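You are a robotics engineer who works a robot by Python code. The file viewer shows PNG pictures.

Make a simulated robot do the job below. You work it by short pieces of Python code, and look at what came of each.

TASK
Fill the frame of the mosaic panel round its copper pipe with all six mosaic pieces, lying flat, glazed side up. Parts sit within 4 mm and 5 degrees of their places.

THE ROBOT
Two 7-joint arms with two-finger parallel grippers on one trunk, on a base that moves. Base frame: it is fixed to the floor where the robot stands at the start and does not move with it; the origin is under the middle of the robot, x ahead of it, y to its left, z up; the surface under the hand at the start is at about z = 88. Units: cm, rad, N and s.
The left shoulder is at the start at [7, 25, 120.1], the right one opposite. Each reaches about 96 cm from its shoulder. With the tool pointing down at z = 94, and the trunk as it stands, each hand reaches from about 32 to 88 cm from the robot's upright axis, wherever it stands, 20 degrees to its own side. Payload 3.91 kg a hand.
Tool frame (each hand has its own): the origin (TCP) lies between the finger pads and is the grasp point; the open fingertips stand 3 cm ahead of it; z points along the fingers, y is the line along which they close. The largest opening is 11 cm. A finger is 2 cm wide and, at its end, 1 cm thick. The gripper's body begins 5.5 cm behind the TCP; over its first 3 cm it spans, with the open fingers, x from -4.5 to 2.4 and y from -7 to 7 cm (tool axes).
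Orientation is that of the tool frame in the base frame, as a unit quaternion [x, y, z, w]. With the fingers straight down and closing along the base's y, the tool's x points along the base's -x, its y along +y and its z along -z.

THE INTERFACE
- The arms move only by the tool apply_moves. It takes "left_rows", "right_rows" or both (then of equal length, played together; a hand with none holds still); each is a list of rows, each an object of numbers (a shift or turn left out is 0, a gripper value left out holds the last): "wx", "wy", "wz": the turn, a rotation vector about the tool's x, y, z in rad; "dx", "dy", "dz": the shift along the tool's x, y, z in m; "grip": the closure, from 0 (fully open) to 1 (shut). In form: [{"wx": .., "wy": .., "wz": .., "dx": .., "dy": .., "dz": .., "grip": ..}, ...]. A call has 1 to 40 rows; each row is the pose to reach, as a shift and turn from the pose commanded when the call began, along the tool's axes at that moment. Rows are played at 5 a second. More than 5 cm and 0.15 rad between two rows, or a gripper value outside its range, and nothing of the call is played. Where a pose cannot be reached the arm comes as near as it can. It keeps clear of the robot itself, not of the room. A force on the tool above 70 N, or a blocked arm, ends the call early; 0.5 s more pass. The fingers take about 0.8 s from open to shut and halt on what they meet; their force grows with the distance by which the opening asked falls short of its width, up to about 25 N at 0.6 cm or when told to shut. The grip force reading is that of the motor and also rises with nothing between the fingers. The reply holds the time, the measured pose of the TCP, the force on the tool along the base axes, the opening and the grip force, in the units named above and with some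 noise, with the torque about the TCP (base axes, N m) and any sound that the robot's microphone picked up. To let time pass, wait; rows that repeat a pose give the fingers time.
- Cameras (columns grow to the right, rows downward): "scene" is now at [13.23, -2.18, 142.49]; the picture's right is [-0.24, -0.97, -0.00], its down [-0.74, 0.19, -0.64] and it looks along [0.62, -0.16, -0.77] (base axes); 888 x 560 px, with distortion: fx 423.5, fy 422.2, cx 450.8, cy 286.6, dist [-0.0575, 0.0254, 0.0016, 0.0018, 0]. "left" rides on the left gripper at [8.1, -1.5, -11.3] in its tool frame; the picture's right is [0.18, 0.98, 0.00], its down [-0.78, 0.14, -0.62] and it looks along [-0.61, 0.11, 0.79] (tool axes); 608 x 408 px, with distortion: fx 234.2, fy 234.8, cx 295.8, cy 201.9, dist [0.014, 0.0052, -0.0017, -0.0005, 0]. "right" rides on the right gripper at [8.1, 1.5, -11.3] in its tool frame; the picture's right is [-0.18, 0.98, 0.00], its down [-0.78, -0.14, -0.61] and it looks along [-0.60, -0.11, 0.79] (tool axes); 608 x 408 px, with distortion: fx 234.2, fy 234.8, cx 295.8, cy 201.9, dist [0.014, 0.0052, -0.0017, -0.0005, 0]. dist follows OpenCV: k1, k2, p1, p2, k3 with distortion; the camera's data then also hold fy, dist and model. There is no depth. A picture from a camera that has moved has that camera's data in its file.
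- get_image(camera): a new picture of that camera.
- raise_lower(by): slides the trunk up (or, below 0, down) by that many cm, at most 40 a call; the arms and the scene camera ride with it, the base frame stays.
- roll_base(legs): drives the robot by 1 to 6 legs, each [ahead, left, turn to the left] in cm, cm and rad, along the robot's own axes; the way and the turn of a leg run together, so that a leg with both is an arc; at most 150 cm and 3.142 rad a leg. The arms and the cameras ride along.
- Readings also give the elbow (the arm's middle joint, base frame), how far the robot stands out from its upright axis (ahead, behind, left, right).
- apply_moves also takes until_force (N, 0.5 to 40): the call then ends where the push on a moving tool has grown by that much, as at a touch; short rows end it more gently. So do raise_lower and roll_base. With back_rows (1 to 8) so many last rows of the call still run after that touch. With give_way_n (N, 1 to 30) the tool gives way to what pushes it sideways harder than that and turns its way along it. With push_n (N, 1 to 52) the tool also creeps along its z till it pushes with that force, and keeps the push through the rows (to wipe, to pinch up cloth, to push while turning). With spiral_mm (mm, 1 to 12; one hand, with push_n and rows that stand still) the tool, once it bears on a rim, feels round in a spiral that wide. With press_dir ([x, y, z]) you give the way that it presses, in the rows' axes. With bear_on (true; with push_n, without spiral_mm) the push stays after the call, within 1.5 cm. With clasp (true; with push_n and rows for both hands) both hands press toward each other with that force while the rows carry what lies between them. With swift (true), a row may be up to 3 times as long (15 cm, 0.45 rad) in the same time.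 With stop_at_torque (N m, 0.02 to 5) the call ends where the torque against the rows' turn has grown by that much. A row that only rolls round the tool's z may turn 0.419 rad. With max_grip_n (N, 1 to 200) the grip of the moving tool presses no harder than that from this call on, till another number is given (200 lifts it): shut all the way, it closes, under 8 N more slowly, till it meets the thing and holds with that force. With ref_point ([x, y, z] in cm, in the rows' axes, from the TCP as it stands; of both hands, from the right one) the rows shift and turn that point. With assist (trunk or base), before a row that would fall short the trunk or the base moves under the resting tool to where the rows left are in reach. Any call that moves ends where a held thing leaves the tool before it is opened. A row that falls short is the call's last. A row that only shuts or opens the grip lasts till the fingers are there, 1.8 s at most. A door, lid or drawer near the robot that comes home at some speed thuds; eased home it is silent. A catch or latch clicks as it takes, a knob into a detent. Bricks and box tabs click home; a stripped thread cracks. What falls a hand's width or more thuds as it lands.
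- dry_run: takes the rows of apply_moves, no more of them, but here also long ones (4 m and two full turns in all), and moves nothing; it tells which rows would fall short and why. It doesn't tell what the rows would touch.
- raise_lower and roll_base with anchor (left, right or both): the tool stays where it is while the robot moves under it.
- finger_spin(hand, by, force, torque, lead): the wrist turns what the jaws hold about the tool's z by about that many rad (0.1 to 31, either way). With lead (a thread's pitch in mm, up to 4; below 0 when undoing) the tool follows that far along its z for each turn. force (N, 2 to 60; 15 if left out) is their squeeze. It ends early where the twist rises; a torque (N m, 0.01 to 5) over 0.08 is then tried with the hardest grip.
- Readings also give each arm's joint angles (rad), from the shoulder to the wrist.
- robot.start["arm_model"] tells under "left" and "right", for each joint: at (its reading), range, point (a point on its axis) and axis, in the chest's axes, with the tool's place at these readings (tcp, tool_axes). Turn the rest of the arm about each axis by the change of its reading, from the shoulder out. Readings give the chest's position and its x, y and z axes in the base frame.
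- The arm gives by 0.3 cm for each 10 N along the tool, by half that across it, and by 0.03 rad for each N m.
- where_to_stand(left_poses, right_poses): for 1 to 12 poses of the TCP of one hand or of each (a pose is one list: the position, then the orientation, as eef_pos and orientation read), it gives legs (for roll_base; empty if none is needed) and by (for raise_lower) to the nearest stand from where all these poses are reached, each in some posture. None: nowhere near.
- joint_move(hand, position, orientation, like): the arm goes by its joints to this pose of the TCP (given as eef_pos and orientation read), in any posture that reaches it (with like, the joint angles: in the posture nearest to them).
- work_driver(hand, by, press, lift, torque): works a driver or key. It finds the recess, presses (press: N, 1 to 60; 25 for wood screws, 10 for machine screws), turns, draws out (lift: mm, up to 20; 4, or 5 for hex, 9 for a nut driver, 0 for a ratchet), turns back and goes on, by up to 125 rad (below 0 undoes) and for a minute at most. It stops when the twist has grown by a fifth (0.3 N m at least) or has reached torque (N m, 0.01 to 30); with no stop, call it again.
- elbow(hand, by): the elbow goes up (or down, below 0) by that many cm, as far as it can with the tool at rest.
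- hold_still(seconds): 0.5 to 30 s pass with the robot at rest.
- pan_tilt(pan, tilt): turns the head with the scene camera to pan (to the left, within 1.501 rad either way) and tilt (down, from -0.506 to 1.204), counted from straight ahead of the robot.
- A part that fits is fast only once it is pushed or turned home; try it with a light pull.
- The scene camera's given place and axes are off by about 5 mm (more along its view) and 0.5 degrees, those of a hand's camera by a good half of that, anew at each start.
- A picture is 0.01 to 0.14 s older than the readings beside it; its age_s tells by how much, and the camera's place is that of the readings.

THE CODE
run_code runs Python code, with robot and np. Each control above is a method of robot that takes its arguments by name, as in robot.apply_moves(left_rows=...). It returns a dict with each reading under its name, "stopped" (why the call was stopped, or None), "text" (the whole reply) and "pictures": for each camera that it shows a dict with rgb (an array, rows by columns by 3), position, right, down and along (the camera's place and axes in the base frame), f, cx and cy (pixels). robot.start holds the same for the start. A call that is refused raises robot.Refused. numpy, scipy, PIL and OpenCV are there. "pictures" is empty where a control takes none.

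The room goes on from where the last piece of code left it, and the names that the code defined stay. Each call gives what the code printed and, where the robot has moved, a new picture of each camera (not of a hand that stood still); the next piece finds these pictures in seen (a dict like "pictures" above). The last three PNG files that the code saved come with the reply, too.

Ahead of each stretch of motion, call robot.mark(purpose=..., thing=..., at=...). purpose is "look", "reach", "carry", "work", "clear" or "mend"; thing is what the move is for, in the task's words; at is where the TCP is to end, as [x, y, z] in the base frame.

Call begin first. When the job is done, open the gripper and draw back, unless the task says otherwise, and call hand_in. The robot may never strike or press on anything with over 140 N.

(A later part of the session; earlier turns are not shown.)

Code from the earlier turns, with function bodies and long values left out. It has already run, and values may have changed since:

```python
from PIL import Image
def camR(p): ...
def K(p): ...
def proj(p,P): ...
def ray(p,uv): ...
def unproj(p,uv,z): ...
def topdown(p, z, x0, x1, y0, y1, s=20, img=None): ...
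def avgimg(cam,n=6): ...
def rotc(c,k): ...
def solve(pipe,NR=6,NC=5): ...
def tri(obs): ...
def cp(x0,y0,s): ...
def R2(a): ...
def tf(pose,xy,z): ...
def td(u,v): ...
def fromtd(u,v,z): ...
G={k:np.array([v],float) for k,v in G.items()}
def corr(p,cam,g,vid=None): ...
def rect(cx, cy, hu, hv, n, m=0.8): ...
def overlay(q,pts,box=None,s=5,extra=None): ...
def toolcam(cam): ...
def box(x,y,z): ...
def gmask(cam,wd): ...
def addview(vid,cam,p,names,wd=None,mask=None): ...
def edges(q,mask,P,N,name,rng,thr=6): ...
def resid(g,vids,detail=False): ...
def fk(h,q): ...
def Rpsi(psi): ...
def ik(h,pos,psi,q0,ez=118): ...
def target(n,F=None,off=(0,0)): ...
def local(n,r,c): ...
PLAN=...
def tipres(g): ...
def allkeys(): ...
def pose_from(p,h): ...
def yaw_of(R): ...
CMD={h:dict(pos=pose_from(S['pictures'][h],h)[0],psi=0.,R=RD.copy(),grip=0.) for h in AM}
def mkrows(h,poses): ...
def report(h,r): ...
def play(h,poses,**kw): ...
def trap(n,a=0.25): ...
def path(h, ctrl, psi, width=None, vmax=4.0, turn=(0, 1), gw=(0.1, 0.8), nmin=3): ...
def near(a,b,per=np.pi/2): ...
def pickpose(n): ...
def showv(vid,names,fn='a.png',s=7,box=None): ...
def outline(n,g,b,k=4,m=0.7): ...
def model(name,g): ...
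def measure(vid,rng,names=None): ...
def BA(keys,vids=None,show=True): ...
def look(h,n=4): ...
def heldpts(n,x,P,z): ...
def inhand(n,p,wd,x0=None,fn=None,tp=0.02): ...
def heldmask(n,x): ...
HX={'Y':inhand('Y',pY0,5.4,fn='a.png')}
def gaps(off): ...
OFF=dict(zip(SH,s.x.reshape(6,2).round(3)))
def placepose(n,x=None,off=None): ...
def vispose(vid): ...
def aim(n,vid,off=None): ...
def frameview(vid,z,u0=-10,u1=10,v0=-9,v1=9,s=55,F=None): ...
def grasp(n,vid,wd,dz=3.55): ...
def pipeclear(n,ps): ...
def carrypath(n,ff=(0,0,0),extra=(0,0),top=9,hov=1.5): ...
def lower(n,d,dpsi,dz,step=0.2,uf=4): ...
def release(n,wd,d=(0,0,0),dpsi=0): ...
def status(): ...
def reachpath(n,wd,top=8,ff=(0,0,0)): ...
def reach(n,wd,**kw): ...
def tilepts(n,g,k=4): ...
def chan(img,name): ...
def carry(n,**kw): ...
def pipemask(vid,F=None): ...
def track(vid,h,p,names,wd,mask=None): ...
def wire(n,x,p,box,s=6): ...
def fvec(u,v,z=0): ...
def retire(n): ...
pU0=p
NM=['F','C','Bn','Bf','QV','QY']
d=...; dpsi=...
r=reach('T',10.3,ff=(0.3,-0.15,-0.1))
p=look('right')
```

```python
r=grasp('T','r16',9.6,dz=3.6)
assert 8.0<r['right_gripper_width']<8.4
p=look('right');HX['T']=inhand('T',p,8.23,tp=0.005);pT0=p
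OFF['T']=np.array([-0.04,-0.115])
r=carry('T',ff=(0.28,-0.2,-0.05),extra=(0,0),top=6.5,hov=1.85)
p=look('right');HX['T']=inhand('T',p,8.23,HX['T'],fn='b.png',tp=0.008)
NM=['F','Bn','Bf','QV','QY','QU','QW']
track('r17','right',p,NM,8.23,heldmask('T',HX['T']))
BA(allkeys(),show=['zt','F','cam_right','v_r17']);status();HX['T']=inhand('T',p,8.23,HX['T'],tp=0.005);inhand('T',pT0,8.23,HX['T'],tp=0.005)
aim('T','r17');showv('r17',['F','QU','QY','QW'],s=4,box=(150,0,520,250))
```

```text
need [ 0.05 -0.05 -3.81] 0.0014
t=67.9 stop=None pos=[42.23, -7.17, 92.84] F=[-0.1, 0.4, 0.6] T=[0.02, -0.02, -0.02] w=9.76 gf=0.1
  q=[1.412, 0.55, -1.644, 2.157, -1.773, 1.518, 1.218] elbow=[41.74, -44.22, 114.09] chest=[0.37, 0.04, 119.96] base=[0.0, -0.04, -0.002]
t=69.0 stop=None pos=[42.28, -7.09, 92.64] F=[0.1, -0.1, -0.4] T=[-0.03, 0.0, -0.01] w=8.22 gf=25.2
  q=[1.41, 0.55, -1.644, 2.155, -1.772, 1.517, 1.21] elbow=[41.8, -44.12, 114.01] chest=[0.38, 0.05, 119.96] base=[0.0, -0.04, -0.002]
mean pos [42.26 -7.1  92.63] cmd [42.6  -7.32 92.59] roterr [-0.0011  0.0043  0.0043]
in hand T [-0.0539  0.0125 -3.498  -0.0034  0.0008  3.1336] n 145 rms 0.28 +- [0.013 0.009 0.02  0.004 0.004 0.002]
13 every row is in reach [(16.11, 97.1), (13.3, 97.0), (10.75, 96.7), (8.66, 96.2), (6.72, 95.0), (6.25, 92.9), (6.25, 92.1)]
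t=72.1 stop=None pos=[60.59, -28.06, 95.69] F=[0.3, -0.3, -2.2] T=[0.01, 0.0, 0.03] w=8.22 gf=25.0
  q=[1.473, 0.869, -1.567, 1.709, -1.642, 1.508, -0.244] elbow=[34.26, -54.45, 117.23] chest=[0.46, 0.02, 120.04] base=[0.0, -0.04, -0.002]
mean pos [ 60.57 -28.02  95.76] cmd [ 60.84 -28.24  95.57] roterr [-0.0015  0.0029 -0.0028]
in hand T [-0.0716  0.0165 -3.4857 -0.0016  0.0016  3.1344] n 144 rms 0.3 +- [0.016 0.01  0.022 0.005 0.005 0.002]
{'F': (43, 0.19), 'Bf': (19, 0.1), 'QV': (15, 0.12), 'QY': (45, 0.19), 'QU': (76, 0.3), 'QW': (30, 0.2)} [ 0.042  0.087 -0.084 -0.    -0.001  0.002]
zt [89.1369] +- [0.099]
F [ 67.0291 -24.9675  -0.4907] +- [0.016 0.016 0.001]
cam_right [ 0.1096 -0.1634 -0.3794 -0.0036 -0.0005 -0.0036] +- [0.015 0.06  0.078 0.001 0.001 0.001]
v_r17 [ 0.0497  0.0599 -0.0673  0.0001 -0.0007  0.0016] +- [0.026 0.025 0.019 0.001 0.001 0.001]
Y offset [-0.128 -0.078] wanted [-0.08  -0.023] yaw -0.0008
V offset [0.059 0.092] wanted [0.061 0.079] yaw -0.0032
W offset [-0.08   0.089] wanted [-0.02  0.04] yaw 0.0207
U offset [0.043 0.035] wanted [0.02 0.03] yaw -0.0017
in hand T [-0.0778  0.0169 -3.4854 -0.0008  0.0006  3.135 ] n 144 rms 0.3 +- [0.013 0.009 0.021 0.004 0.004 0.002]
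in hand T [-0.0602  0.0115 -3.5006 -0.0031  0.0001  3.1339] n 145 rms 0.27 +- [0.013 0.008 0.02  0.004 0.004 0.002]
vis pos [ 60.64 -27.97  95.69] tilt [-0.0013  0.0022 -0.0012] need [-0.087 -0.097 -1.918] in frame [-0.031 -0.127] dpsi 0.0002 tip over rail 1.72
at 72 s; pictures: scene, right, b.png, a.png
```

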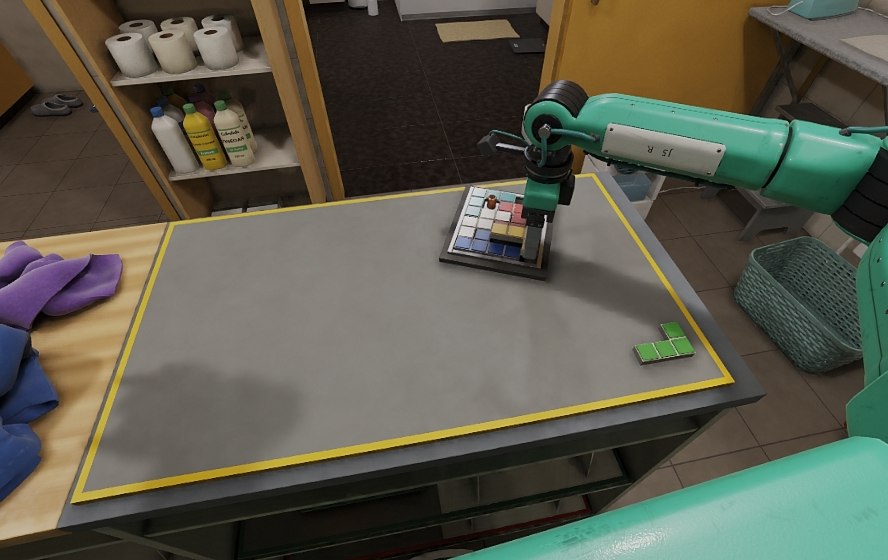

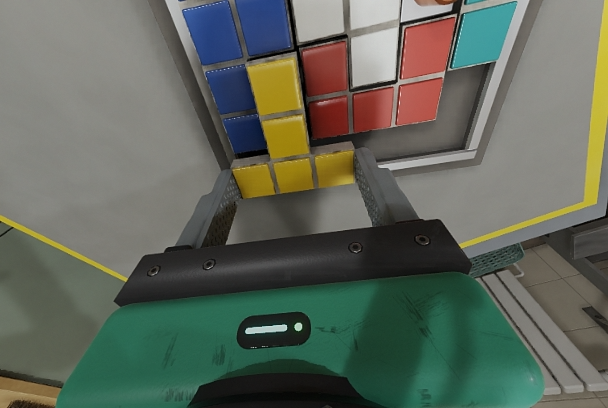

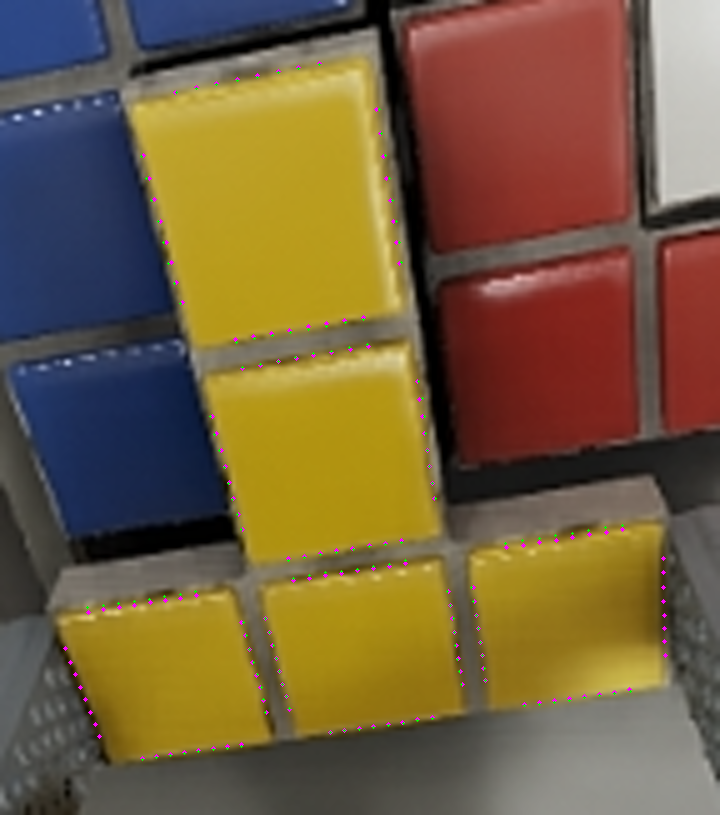

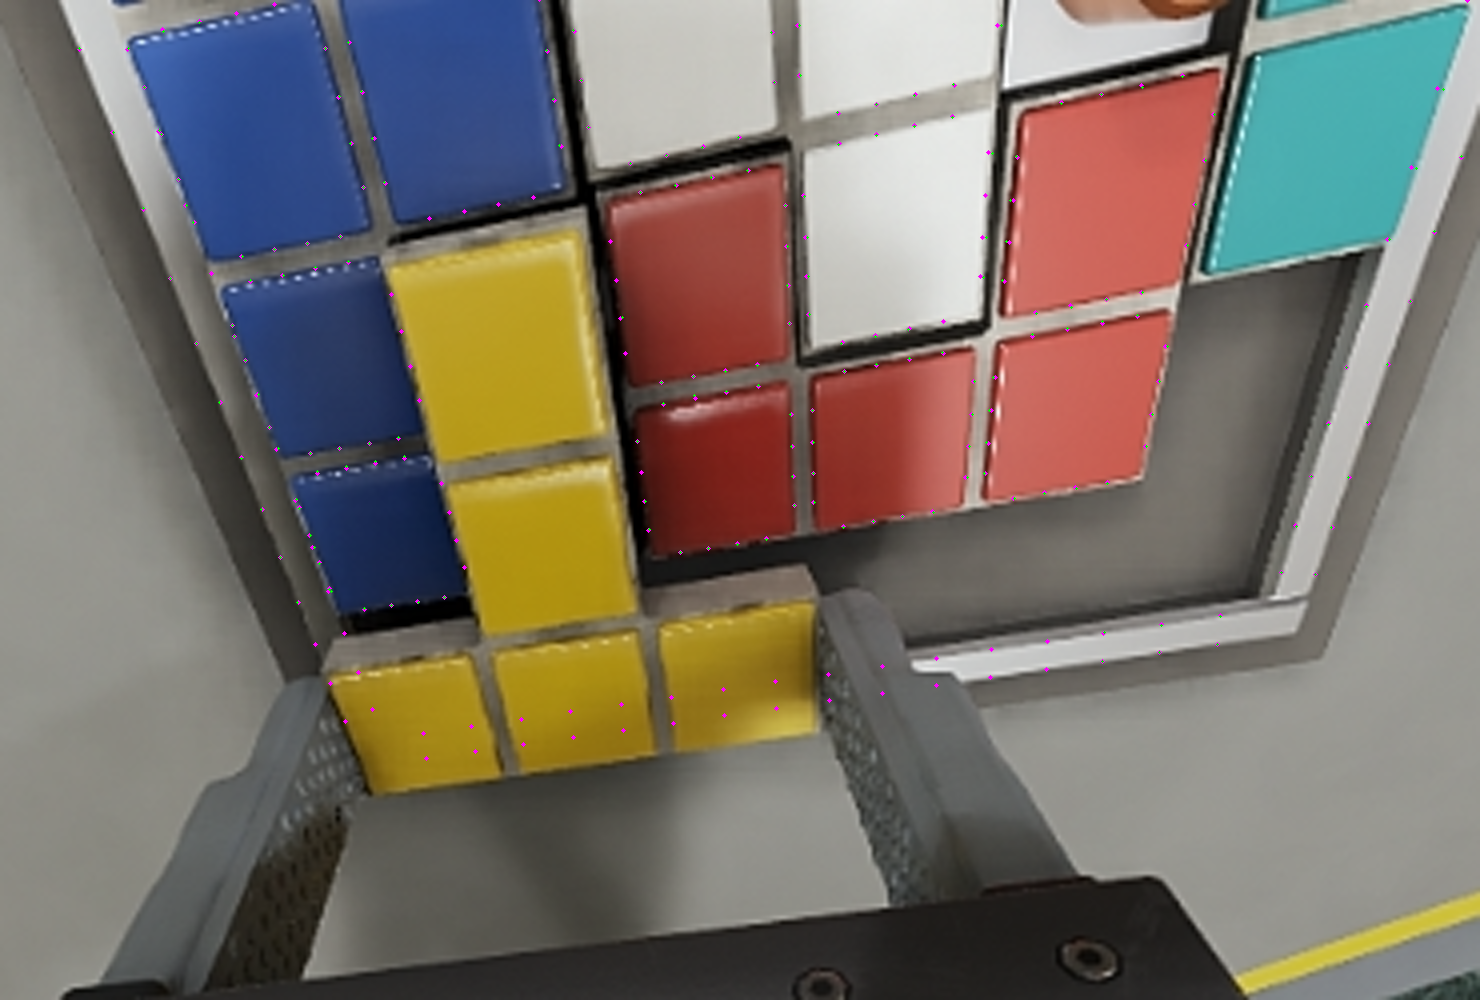

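```python
OFF['T']=np.array([-0.05,-0.10]);d,dpsi=aim('T','r17')
r=lower('T',d,dpsi,-0.45)
p=look('right');track('r18','right',p,NM,8.23,heldmask('T',HX['T']));d,dpsi=aim('T','r18')
if not r['stopped'] and np.linalg.norm(d[:2])<0.09 and abs(dpsi)<0.012:
    r=lower('T',d*0.7,dpsi*0.5,94.15-vispose('r18')[0][2],step=0.15,uf=3.5)
    p=look('right');HX['T']=inhand('T',p,8.23,HX['T'],tp=0.008);track('r19','right',p,NM,8.23,heldmask('T',HX['T']));d,dpsi=aim('T','r19')
Image.fromarray(wire('T',HX['T'],p,(170,20,440,250),5)).save('a.png')
```

```text
vis pos [ 60.64 -27.97  95.69] tilt [-0.0013  0.0022 -0.0012] need [-0.088 -0.079 -1.918] in frame [-0.041 -0.112] dpsi 0.0002 tip over rail 1.72
t=73.1 stop=None pos=[60.6, -28.18, 95.19] F=[0.1, -0.6, -1.3] T=[-0.02, 0.01, 0.0] w=8.22 gf=24.2
  q=[1.466, 0.873, -1.571, 1.71, -1.648, 1.501, -0.244] elbow=[33.94, -54.61, 117.29] chest=[0.46, 0.01, 120.04] base=[0.0, -0.04, -0.002]
mean pos [ 60.54 -28.11  95.24] cmd [ 60.75 -28.32  95.12] roterr [-0.0017  0.0047 -0.0026]
{'F': (42, 0.2), 'Bf': (17, 0.1), 'QV': (13, 0.1), 'QY': (43, 0.1), 'QU': (80, 0.2), 'QW': (28, 0.2)} [-0.015 -0.008 -0.065 -0.    -0.001  0.001]
vis pos [ 60.54 -28.12  95.17] tilt [-0.0019  0.0039 -0.0017] need [ 0.018  0.074 -1.403] in frame [-0.019  0.073] dpsi 0.0005 tip over rail 1.21
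t=75.0 stop=None pos=[60.49, -28.14, 94.24] F=[0.1, 1.5, 1.1] T=[-0.05, -0.09, 0.04] w=8.22 gf=25.1
  q=[1.452, 0.871, -1.576, 1.709, -1.662, 1.485, -0.244] elbow=[34.18, -54.26, 116.6] chest=[0.45, 0.04, 120.04] base=[0.0, -0.04, -0.002]
mean pos [ 60.49 -28.14  94.27] cmd [ 60.76 -28.26  94.1 ] roterr [-0.0022  0.0014 -0.0014]
in hand T [-0.0619  0.0092 -3.5117 -0.0057 -0.002   3.1339] n 144 rms 0.25 +- [0.015 0.01  0.021 0.005 0.005 0.002]
{'F': (40, 0.2), 'Bf': (23, 0.1), 'QV': (13, 0.2), 'QY': (39, 0.1), 'QU': (75, 0.2), 'QW': (28, 0.2)} [-0.006  0.06  -0.044 -0.    -0.     0.001]
vis pos [ 60.49 -28.08  94.23] tilt [-0.0023  0.0013 -0.0006] need [ 0.073  0.046 -0.433] in frame [0.042 0.075] dpsi 0.0002 tip over rail 0.27
at 75 s; pictures: scene, right, a.png
```

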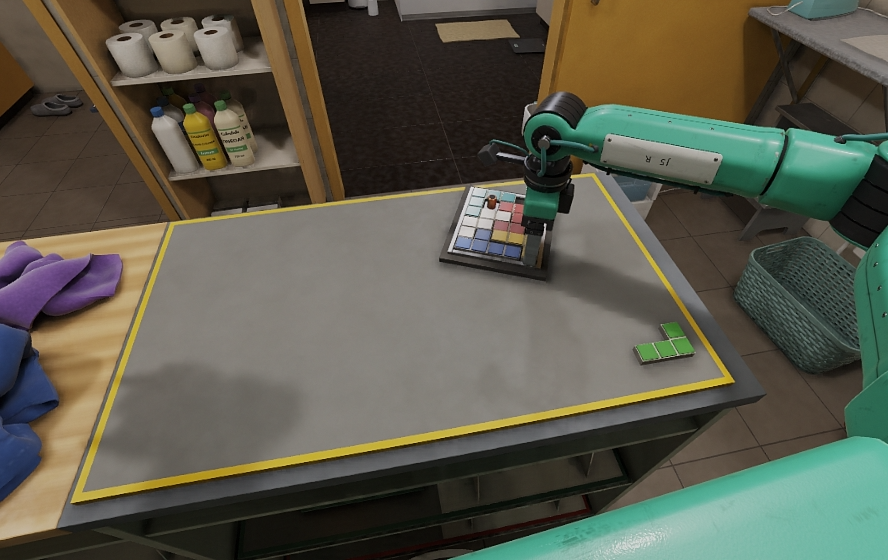

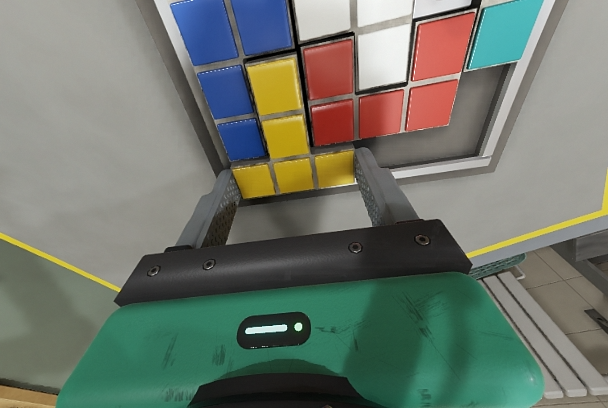

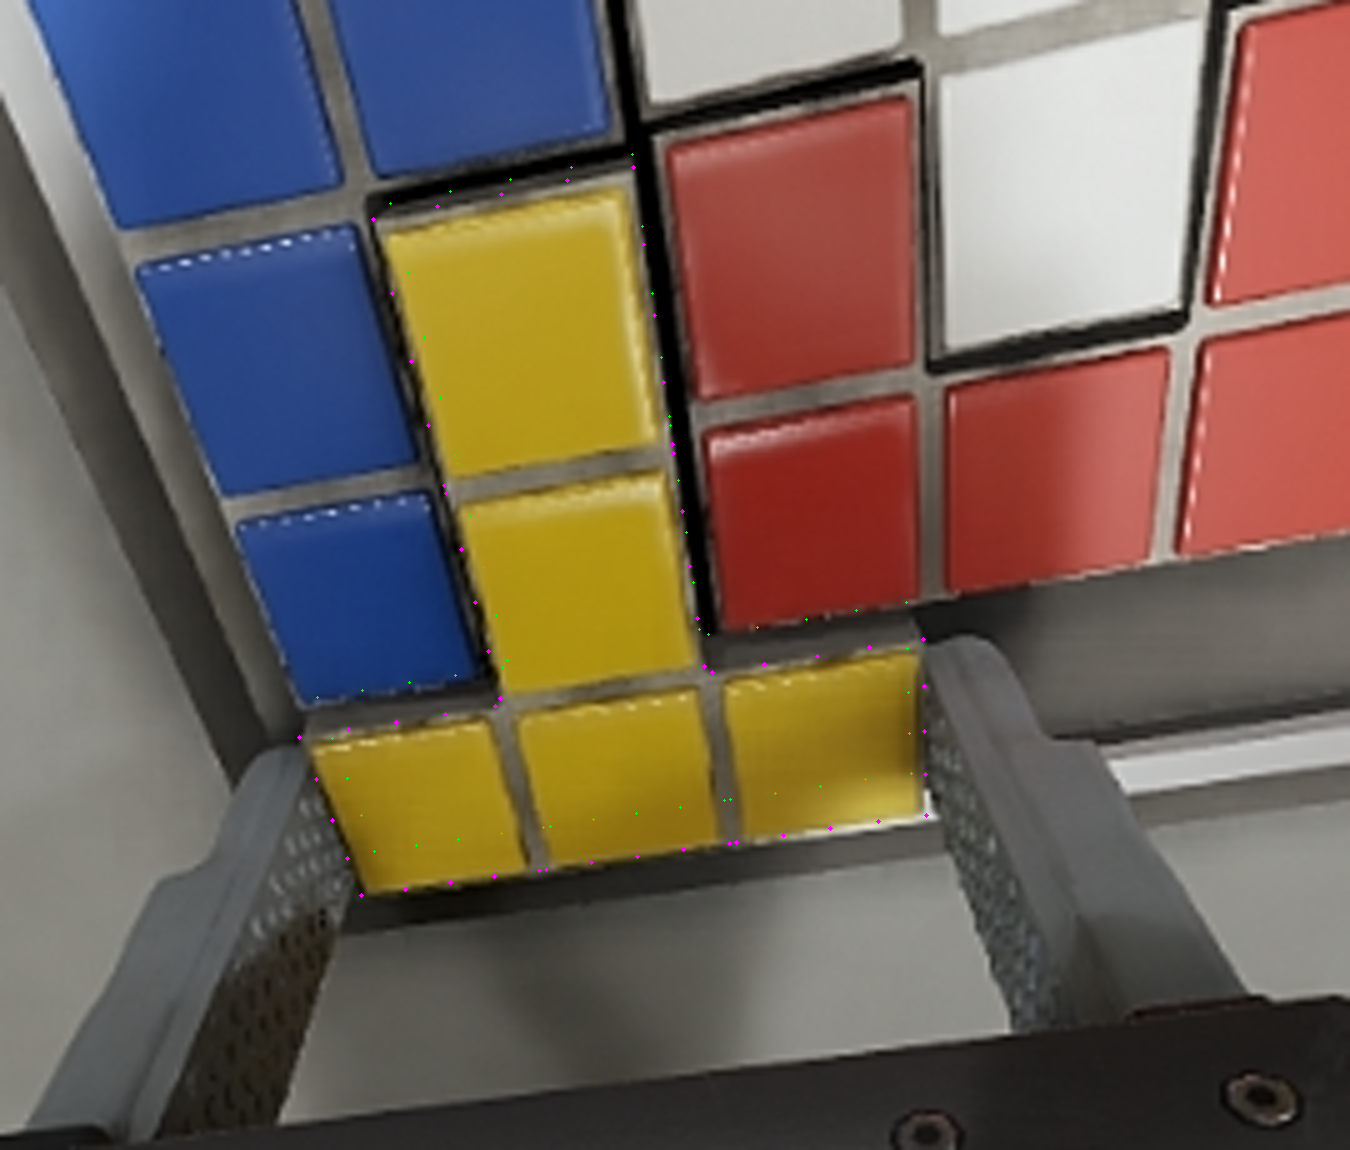

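```python
r=release('T',9.1,fvec(0,0.06,-0.08))
p=look('right');G['QT']=target('T',off=(-0.08,-0.13))
track('r20','right',p,NM,9.6)
for rng in[2,1.5]: measure('r20',rng,['QT']);BA(['QT'],['r20'],show=False)
status();HX['T']=inhand('T',p,9.1,HX['T'],tp=0.02,fn='b.png');d,_=aim('T','r20')
assert abs(d[2])<0.2
PLAN['L']=('right',(1,3.9),-184.2,-118.2)
r=reach('L',10.3,ff=(0.35,-0.1,-0.05),top=7)
p=look('right');track('r21','right',p,['PL','tape'],10.3)
BA(['PL','v_r21'],show=2);showv('r21',['PL'],s=5)
```

```text
t=75.3 stop=None pos=[60.5, -28.12, 94.21] F=[1.3, 0.5, 1.4] T=[-0.08, -0.04, 0.06] w=8.22 gf=24.8
  q=[1.452, 0.871, -1.576, 1.709, -1.663, 1.485, -0.244] elbow=[34.18, -54.26, 116.6] chest=[0.45, 0.04, 120.04] base=[0.0, -0.04, -0.002]
t=76.3 stop=None pos=[60.41, -28.09, 94.07] F=[0.6, -0.1, 0.1] T=[0.0, 0.0, 0.01] w=9.12 gf=0.0
  q=[1.45, 0.871, -1.576, 1.709, -1.663, 1.485, -0.244] elbow=[34.18, -54.26, 116.6] chest=[0.45, 0.02, 120.04] base=[0.0, -0.04, -0.002]
mean pos [ 60.39 -28.04  94.09] cmd [ 60.79 -28.21  94.02] roterr [-0.0022  0.0025 -0.0012]
{'F': (52, 0.11), 'Bf': (24, 0.1), 'QV': (13, 0.3), 'QY': (55, 0.1), 'QU': (77, 0.2), 'QW': (27, 0.3)} [ 0.066 -0.015 -0.008 -0.001 -0.001  0.001]
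Y offset [-0.128 -0.078] wanted [-0.08  -0.023] yaw -0.0008
V offset [0.059 0.092] wanted [0.061 0.079] yaw -0.0032
W offset [-0.08   0.089] wanted [-0.02  0.04] yaw 0.0207
T offset [-0.097 -0.079] wanted [-0.05 -0.1 ] yaw 0.0023
U offset [0.043 0.035] wanted [0.02 0.03] yaw -0.0017
in hand T [-0.1508  0.017  -3.8064 -0.0058 -0.0021  3.1359] n 159 rms 0.21 +- [0.015 0.007 0.018 0.004 0.006 0.002]
vis pos [ 60.48 -28.07  94.09] tilt [-0.0031  0.0018 -0.0001] need [ 0.04  -0.033  0.005] in frame [ 0.051 -0.01 ] dpsi -0.0023 tip over rail 0.12
13 every row is in reach [[60.8, -28.2, 94.8], [60.7, -28.2, 96.8], [59.7, -28.7, 99.5], [57.1, -30.0, 100.7], [54.3, -31.3, 101.3], [51.5, -32.7, 101.6], [48.7, -34.1, 101.6]]
t=79.3 stop=None pos=[37.01, -39.65, 96.51] F=[0.0, 0.1, -0.6] T=[0.0, 0.01, 0.02] w=10.33 gf=0.1
  q=[1.408, 1.546, -1.555, 2.351, -1.674, 1.468, 0.887] elbow=[9.65, -65.25, 119.54] chest=[0.29, -0.02, 120.03] base=[0.0, -0.04, -0.002]
mean pos [ 36.95 -39.58  96.54] cmd [ 37.27 -39.67  96.45] roterr [ 0.0049  0.0032 -0.0051]
{'PL': (64, 0.2), 'tape': (34, 0.2)} [ 0.046  0.043  0.     0.004 -0.     0.005]
PL [ 39.6344 -36.9618  -0.0743] +- [0.01  0.009 0.002]
v_r21 [ 0.0408  0.0421 -0.0014  0.0039 -0.0002  0.0046] +- [0.028 0.027 0.031 0.001 0.001 0.001]
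at 79 s; pictures: scene, right, b.png, a.png
```

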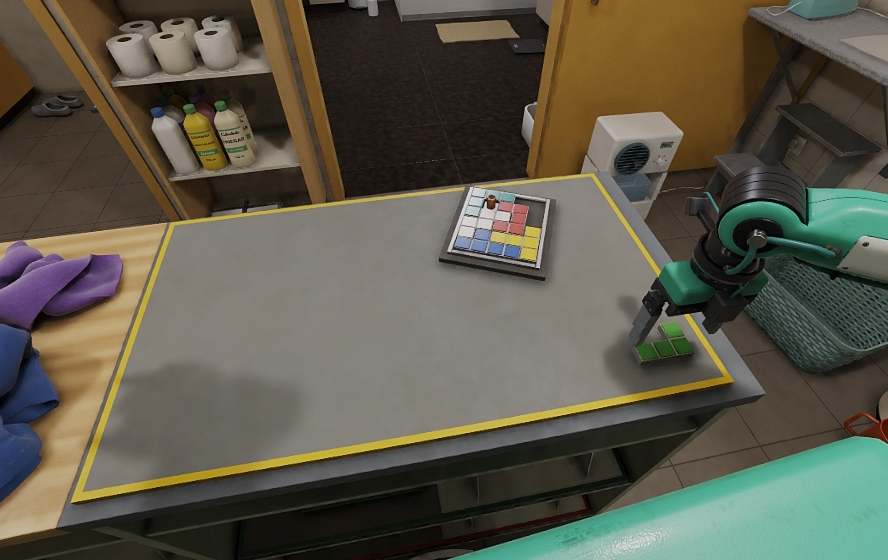

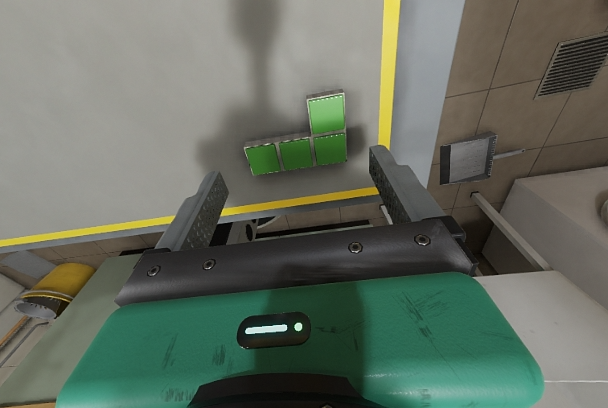

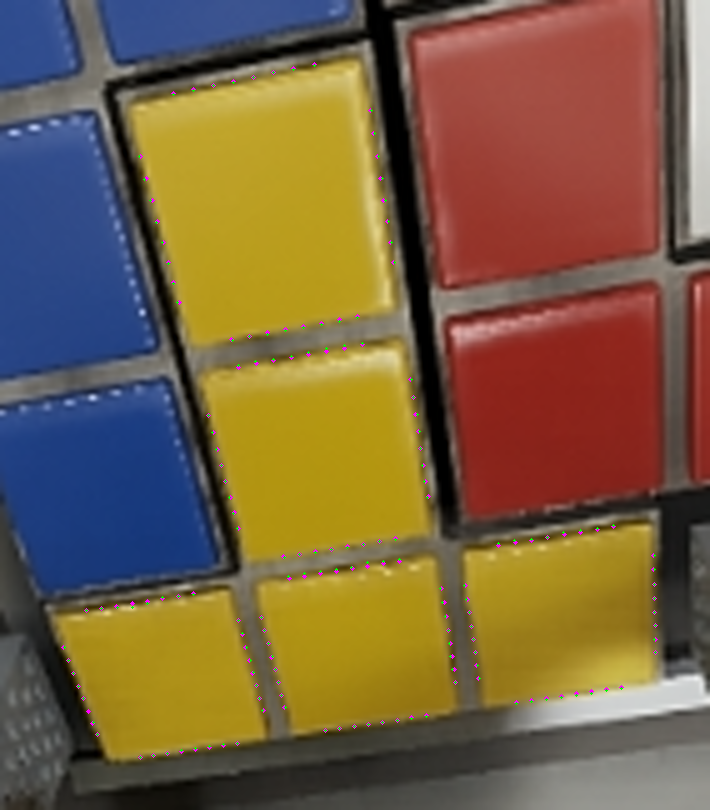

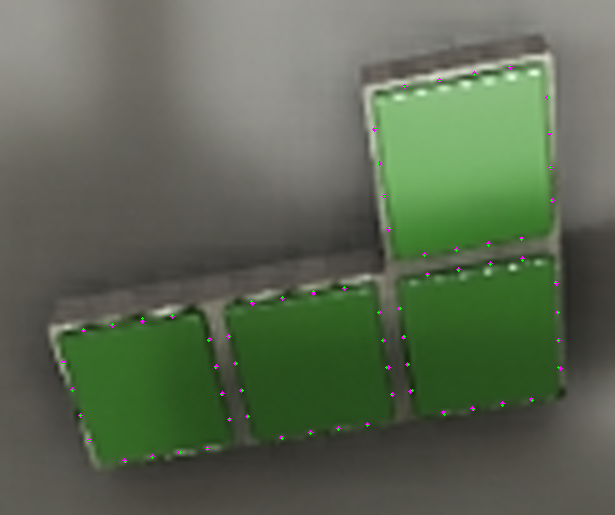

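```python
r=grasp('L','r21',9.6,dz=3.68)
assert 8.0<r['right_gripper_width']<8.4
p=look('right');HX['L']=inhand('L',p,8.23,tp=0.005,fn='c.png');pL0=p
assert HX['L'][2]>-3.83
OFF['L']=np.array([0.08,-0.03])
r=carry('L',ff=(0.25,-0.2,-0.1),extra=(0,0),top=7,hov=1.85)
p=look('right');HX['L']=inhand('L',p,8.23,HX['L'],fn='b.png',tp=0.008)
NM=['F','C','Bn','Bf','QV','QY','QU','QW','QT']
track('r22','right',p,NM,8.23,heldmask('L',HX['L']))
BA(allkeys(),show=['zt','F','cam_right','v_r22','Lu','Lv','p']);status();HX['L']=inhand('L',p,8.23,HX['L'],tp=0.005);inhand('L',pL0,8.23,HX['L'],tp=0.005)
aim('L','r22');showv('r22',['F','QU','QV','QT'],s=4,box=(120,0,460,250))
```

```text
need [-0.07 -0.03 -3.73] -0.0016
t=80.3 stop=None pos=[36.95, -39.53, 92.74] F=[0.2, -1.6, 0.7] T=[0.0, 0.0, 0.01] w=9.59 gf=0.1
  q=[1.335, 1.527, -1.6, 2.33, -1.759, 1.386, 0.895] elbow=[10.69, -64.82, 118.89] chest=[0.27, -0.02, 120.03] base=[0.0, -0.04, -0.002]
t=81.2 stop=None pos=[36.94, -39.53, 92.79] F=[0.1, -1.1, -0.6] T=[0.01, -0.01, 0.0] w=8.21 gf=24.7
  q=[1.333, 1.531, -1.599, 2.334, -1.763, 1.386, 0.897] elbow=[10.48, -64.96, 118.97] chest=[0.27, -0.02, 120.03] base=[0.0, -0.04, -0.002]
mean pos [ 37.02 -39.56  92.84] cmd [ 37.19 -39.7   92.72] roterr [ 0.0018  0.0021 -0.0019]
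in hand L [ 0.0187  0.0067 -3.6952  0.0028 -0.0181  3.1419] n 116 rms 0.26 +- [0.026 0.008 0.032 0.005 0.008 0.003]
15 every row is in reach [(13.74, 97.4), (10.55, 97.2), (7.58, 96.9), (5.01, 96.3), (3.62, 94.7), (3.53, 92.8), (3.53, 92.1)]
t=84.6 stop=None pos=[68.33, -31.68, 95.72] F=[0.1, -0.1, -0.7] T=[-0.03, 0.03, 0.01] w=8.21 gf=25.0
  q=[1.475, 0.778, -1.55, 1.4, -1.632, 1.513, -0.456] elbow=[36.52, -51.83, 117.35] chest=[0.51, 0.01, 119.96] base=[0.0, -0.04, -0.002]
mean pos [ 68.29 -31.66  95.71] cmd [ 68.54 -31.88  95.73] roterr [-0.002   0.0018 -0.0004]
in hand L [ 0.0428  0.0032 -3.7361  0.0018 -0.0273  3.1391] n 118 rms 0.21 +- [0.025 0.009 0.03  0.005 0.008 0.003]
{'F': (30, 0.1), 'C': (5, 0.4), 'Bf': (17, 0.1), 'QV': (27, 0.1), 'QY': (73, 0.2), 'QU': (76, 0.1), 'QW': (56, 0.2), 'QT': (58, 0.2)} [ 0.042 -0.044  0.058  0.     0.001 -0.001]
zt [89.1319] +- [0.098]
p [2.7987] +- [0.003]
Lu [8.5931] +- [0.009]
Lv [7.2023] +- [0.008]
F [ 67.0228 -24.9687  -0.4904] +- [0.015 0.015 0.001]
cam_right [ 0.1112 -0.1652 -0.3764 -0.0037 -0.0004 -0.0043] +- [0.014 0.06  0.078 0.001 0.001 0.001]
v_r22 [ 0.0401 -0.0457  0.0572  0.0001  0.0007 -0.0011] +- [0.022 0.024 0.019 0.001 0.001 0.001]
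Y offset [-0.127 -0.079] wanted [-0.08  -0.023] yaw -0.0004
V offset [0.061 0.094] wanted [0.061 0.079] yaw -0.0031
W offset [-0.074  0.087] wanted [-0.02  0.04] yaw 0.0213
T offset [-0.095 -0.079] wanted [-0.05 -0.1 ] yaw 0.0019
U offset [0.047 0.034] wanted [0.02 0.03] yaw -0.0012
in hand L [ 0.0326  0.0046 -3.7361  0.0011 -0.0221  3.1402] n 116 rms 0.22 +- [0.025 0.008 0.031 0.004 0.008 0.003]
in hand L [ 0.0192  0.0081 -3.7044  0.0024 -0.0172  3.1425] n 116 rms 0.26 +- [0.026 0.008 0.032 0.005 0.008 0.003]
vis pos [ 68.32 -31.7   95.77] tilt [-0.0019  0.0025 -0.0015] need [-0.017  0.035 -1.751] in frame [-0.031  0.023] dpsi 0.0035 tip over rail 1.81
at 85 s; pictures: scene, right, c.png, b.png, a.png
```

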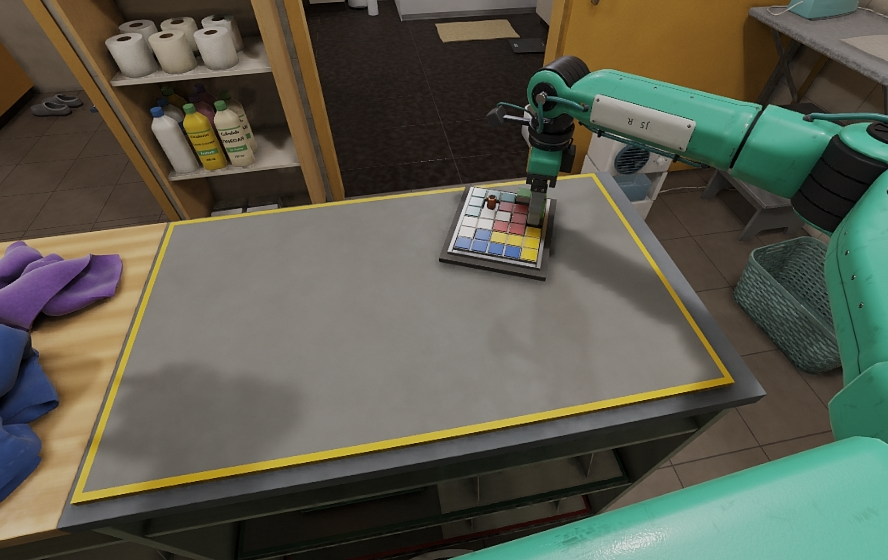

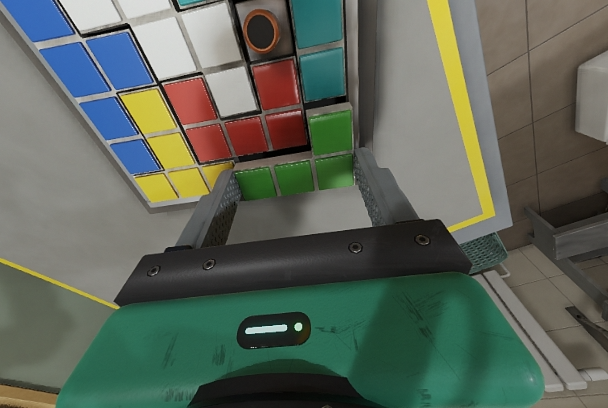

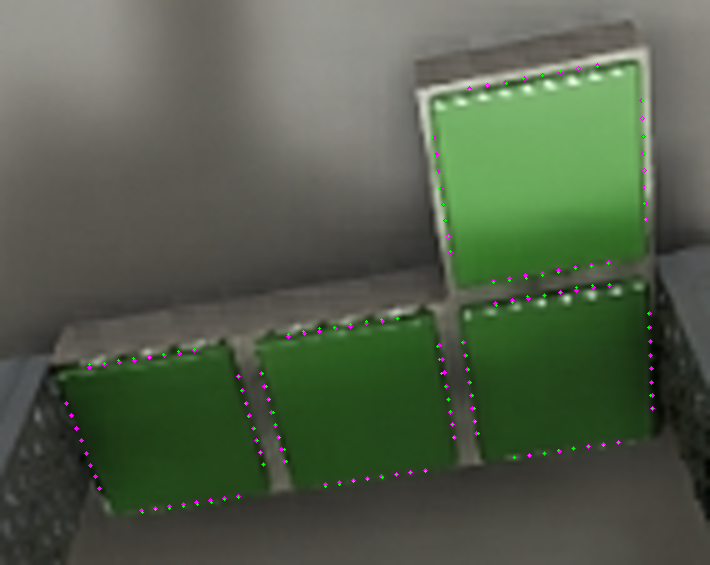

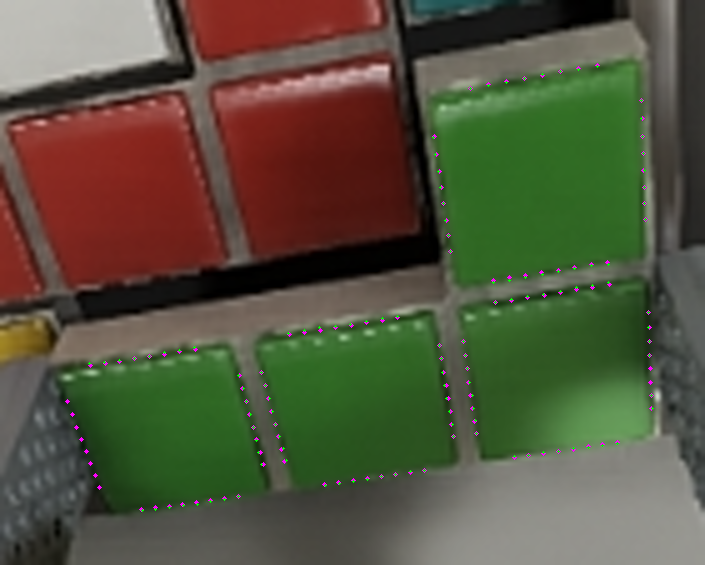

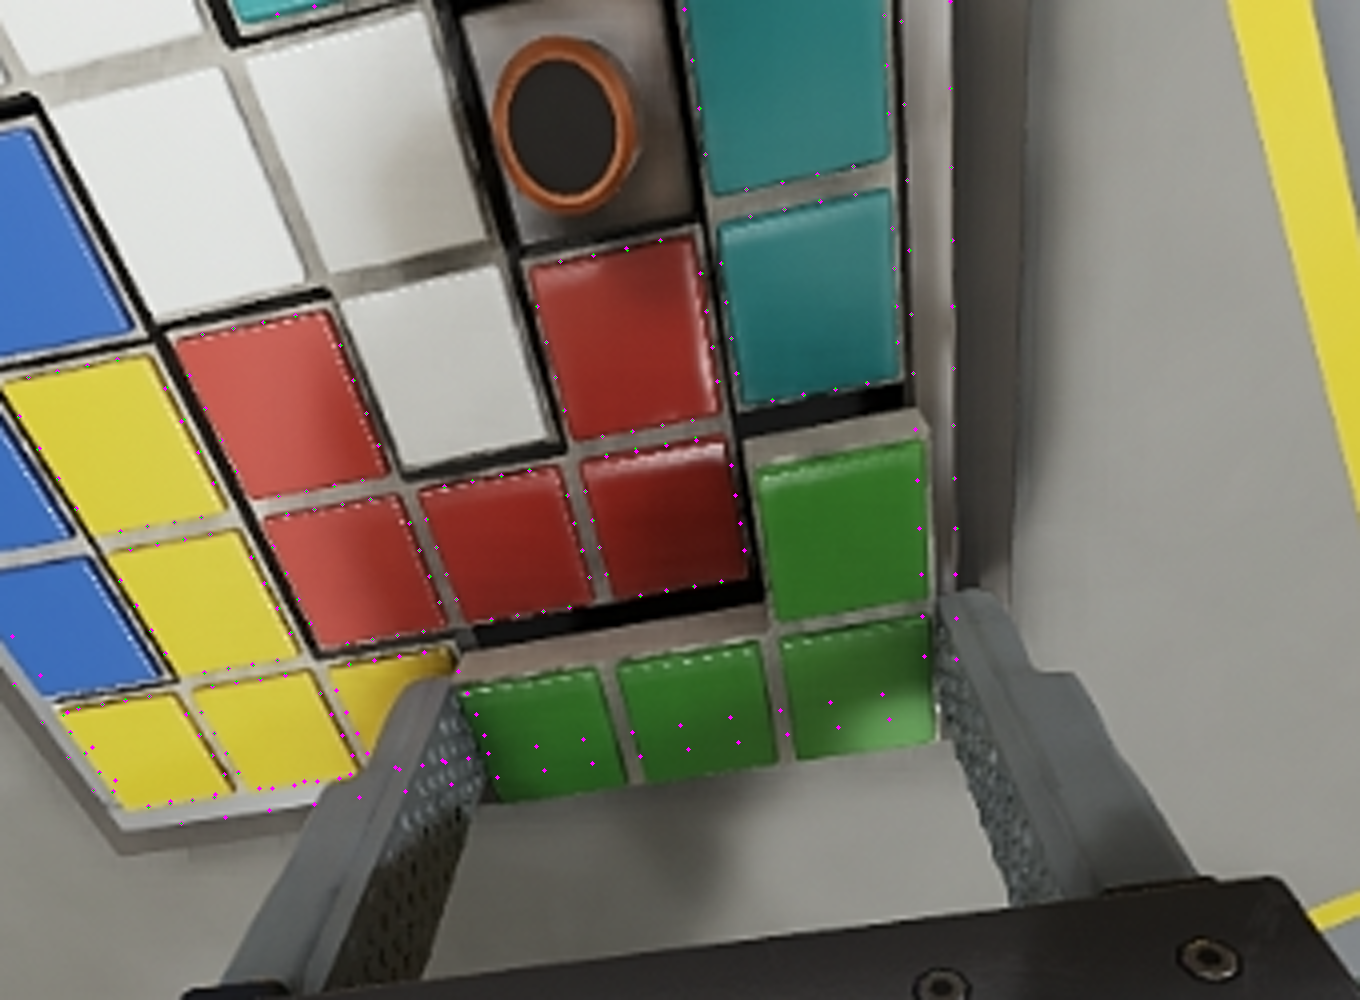

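```python
OFF['L']=np.array([0.06,-0.01]);d,dpsi=aim('L','r22')
r=lower('L',d,dpsi*0.7,94.64-vispose('r22')[0][2],step=0.15,uf=3.5)
p=look('right');HX['L']=inhand('L',p,8.23,HX['L'],tp=0.008);track('r23','right',p,NM,8.23,heldmask('L',HX['L']));d,dpsi=aim('L','r23')
Image.fromarray(wire('L',HX['L'],p,(170,20,440,250),5)).save('a.png')
```

```text
vis pos [ 68.32 -31.7   95.77] tilt [-0.0019  0.0025 -0.0015] need [-0.025  0.062 -1.751] in frame [-0.051  0.043] dpsi 0.0035 tip over rail 1.81
t=86.5 stop=None pos=[68.29, -31.61, 94.76] F=[0.0, 0.3, -0.8] T=[0.02, 0.01, 0.0] w=8.21 gf=25.2
  q=[1.461, 0.777, -1.553, 1.396, -1.639, 1.497, -0.456] elbow=[36.43, -51.57, 116.81] chest=[0.5, 0.02, 119.96] base=[0.0, -0.04, -0.002]
mean pos [ 68.25 -31.64  94.75] cmd [ 68.51 -31.82  94.6 ] roterr [-0.0006  0.0026 -0.0042]
in hand L [ 0.0326  0.0053 -3.7337  0.0004 -0.0194  3.1413] n 116 rms 0.21 +- [0.025 0.009 0.031 0.005 0.008 0.003]
{'F': (27, 0.11), 'C': (4, 0.55), 'Bf': (24, 0.1), 'QV': (21, 0.1), 'QY': (68, 0.2), 'QU': (65, 0.19), 'QW': (54, 0.19), 'QT': (54, 0.2)} [ 0.001 -0.013 -0.068 -0.001  0.    -0.001]
vis pos [ 68.24 -31.65  94.69] tilt [-0.0013  0.0026 -0.0049] need [ 0.049  0.015 -0.675] in frame [0.036 0.037] dpsi 0.0034 tip over rail 0.73
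at 87 s; pictures: scene, right, a.png
```

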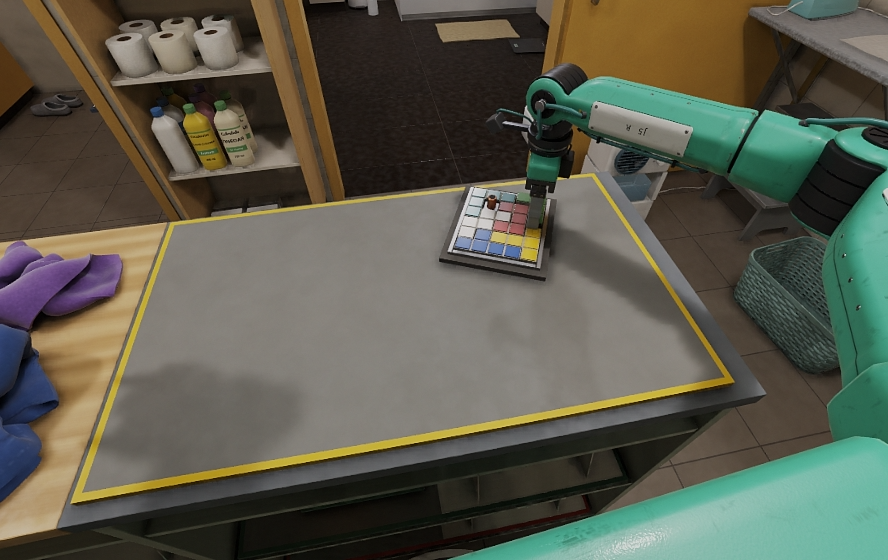

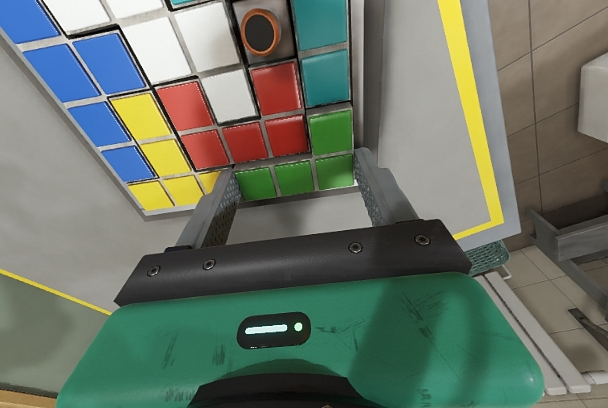

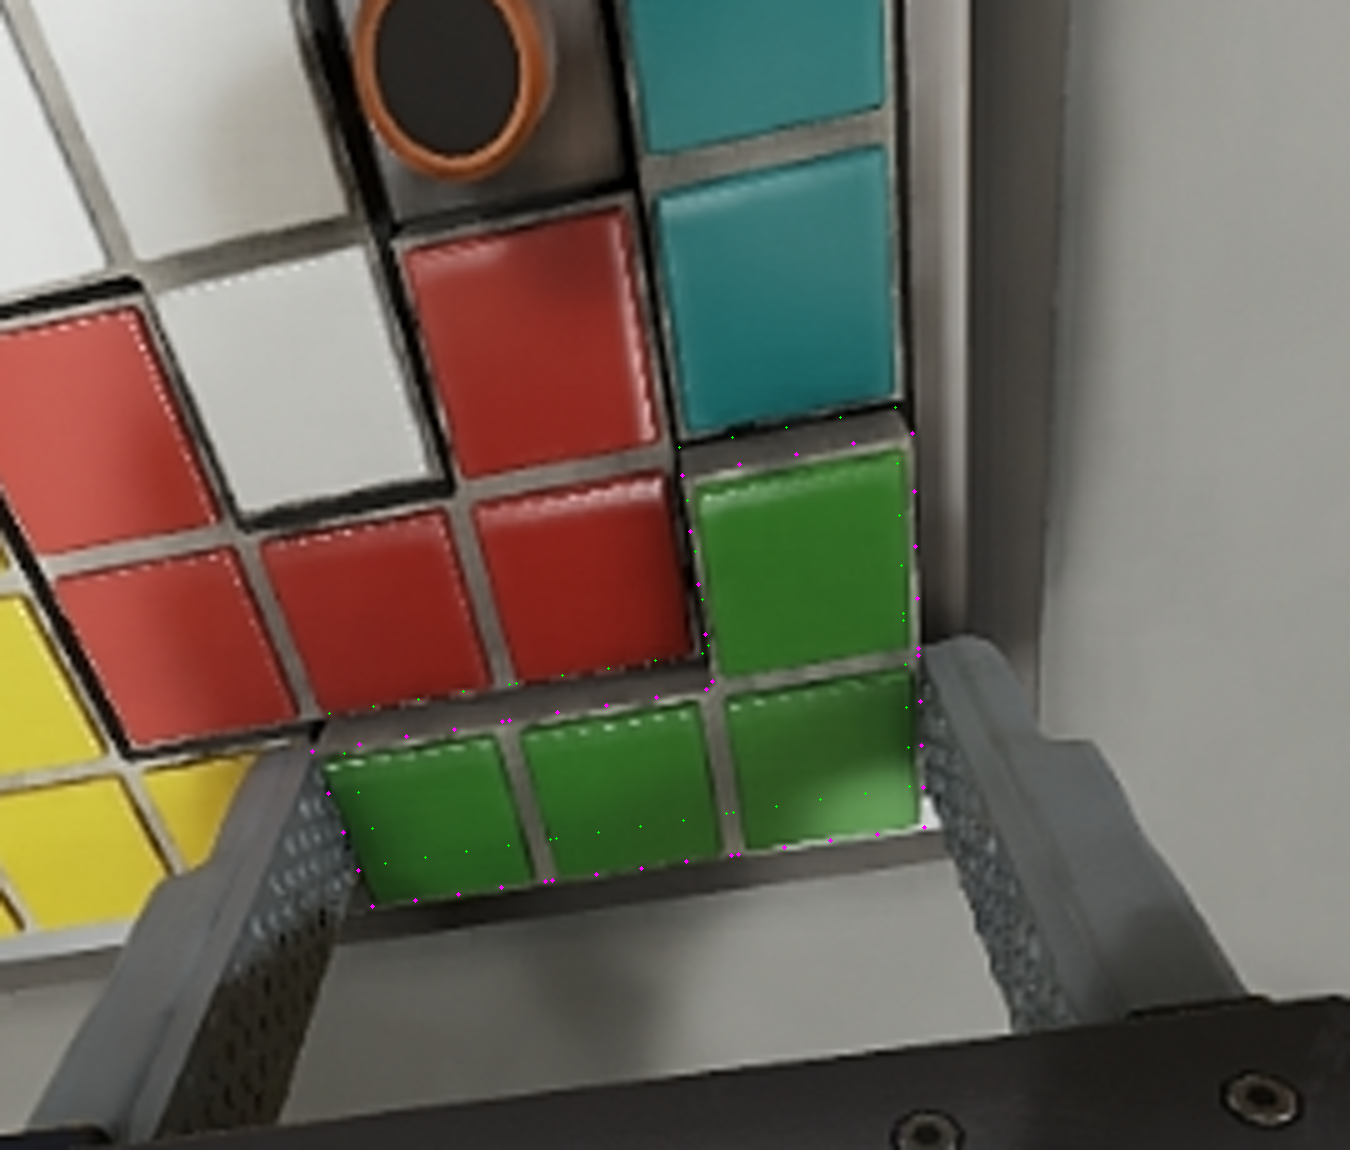

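```python
r=release('L',9.1,fvec(0,0.05,-0.1))
p=look('right');G['QL']=target('L',off=(0.02,-0.03))
track('r24','right',p,NM,9.6)
for rng in[2.5,1.5]: measure('r24',rng,['QL']);BA(['QL'],['r24'],show=False)
status();x=HX['L'].copy();x[2]-=0.55;HX['L']=inhand('L',p,9.1,x,tp=0.05,fn='b.png');d,_=aim('L','r24')
Image.fromarray(wire('L',HX['L'],p,(170,20,440,250),5)).save('a.png');print(r['text'])
```

```text
t=86.8 stop=None pos=[68.3, -31.6, 94.76] F=[-1.0, -2.0, 1.7] T=[0.05, 0.1, 0.06] w=8.21 gf=25.4
  q=[1.461, 0.777, -1.553, 1.396, -1.639, 1.497, -0.456] elbow=[36.73, -51.38, 116.61] chest=[0.49, 0.01, 119.96] base=[0.0, -0.04, -0.002]
t=87.4 stop=None pos=[68.37, -31.52, 94.69] F=[0.4, -0.9, 1.4] T=[0.05, 0.02, -0.01] w=9.1 gf=0.2
  q=[1.461, 0.773, -1.553, 1.393, -1.635, 1.501, -0.466] elbow=[37.06, -51.65, 116.39] chest=[0.48, 0.03, 119.96] base=[0.0, -0.04, -0.002]
mean pos [ 68.35 -31.5   94.65] cmd [ 68.53 -31.78  94.5 ] roterr [0.     0.006  0.0051]
{'F': (47, 0.12), 'C': (6, 0.37), 'Bf': (23, 0.08), 'QV': (28, 0.1), 'QY': (71, 0.27), 'QU': (76, 0.12), 'QW': (54, 0.24), 'QT': (41, 0.5)} [-0.053 -0.003 -0.013 -0.     0.002  0.001]
Y offset [-0.127 -0.079] wanted [-0.08  -0.023] yaw -0.0004
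V offset [0.061 0.094] wanted [0.061 0.079] yaw -0.0031
W offset [-0.074  0.087] wanted [-0.02  0.04] yaw 0.0213
T offset [-0.095 -0.079] wanted [-0.05 -0.1 ] yaw 0.0019
U offset [0.047 0.034] wanted [0.02 0.03] yaw -0.0012
L offset [0.003 0.035] wanted [ 0.06 -0.01] yaw 0.0107
in hand L [ 0.1141  0.0384 -4.3756  0.0005 -0.0076  3.1409] n 128 rms 0.2 +- [0.023 0.009 0.028 0.006 0.008 0.003]
vis pos [ 68.28 -31.51  94.65] tilt [-0.0004  0.0078  0.0057] need [ 0.044 -0.044  0.008] in frame [ 0.06  -0.019] dpsi -0.0069 tip over rail 0.69
t: 87.4
left_eef_pos: [49.95, 49.99, 108.11]
left_orientation: [-0.519, 0.855, 0.001, -0.001]
left_contact_force: [0.1, -0.1, 0.4]
left_mean force: [-0.11, -0.03, 0.38]
left_ft_torque: [-0.01, -0.04, 0.01]
left_gripper_width: 6.51
left_grasp_force: 0.0
left_joint angles: [1.527, 1.393, -1.33, 1.845, 1.614, -1.761, 1.545]
left_elbow: [16.41, 63.97, 120.37]
right_eef_pos: [68.37, -31.52, 94.69]
right_orientation: [0.856, 0.517, -0.002, -0.001]
right_contact_force: [0.4, -0.9, 1.4]
right_mean force: [0.3, -1.32, 1.84]
right_ft_torque: [0.05, 0.02, -0.01]
right_gripper_width: 9.1
right_grasp_force: 0.2
right_joint angles: [1.461, 0.773, -1.553, 1.393, -1.635, 1.501, -0.466]
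right_elbow: [37.06, -51.65, 116.39]
right joints allow a turn about the tool's z of: [3.491, -2.443]
trunk travel left (down, up): [-63.5, 30.5]
robot x, y, heading: [0.0, -0.04, -0.002]
stands out: [75.9, 29.0, 71.2, 58.7]
chest position: [0.48, 0.03, 119.96]
chest axes: [[1.0, 0.0, -0.0035], [0.0, 1.0, -0.0007], [0.0035, 0.0007, 1.0]]
head pan, tilt: [-0.246, 0.871]
at 87 s; pictures: scene, right, b.png, a.png
```

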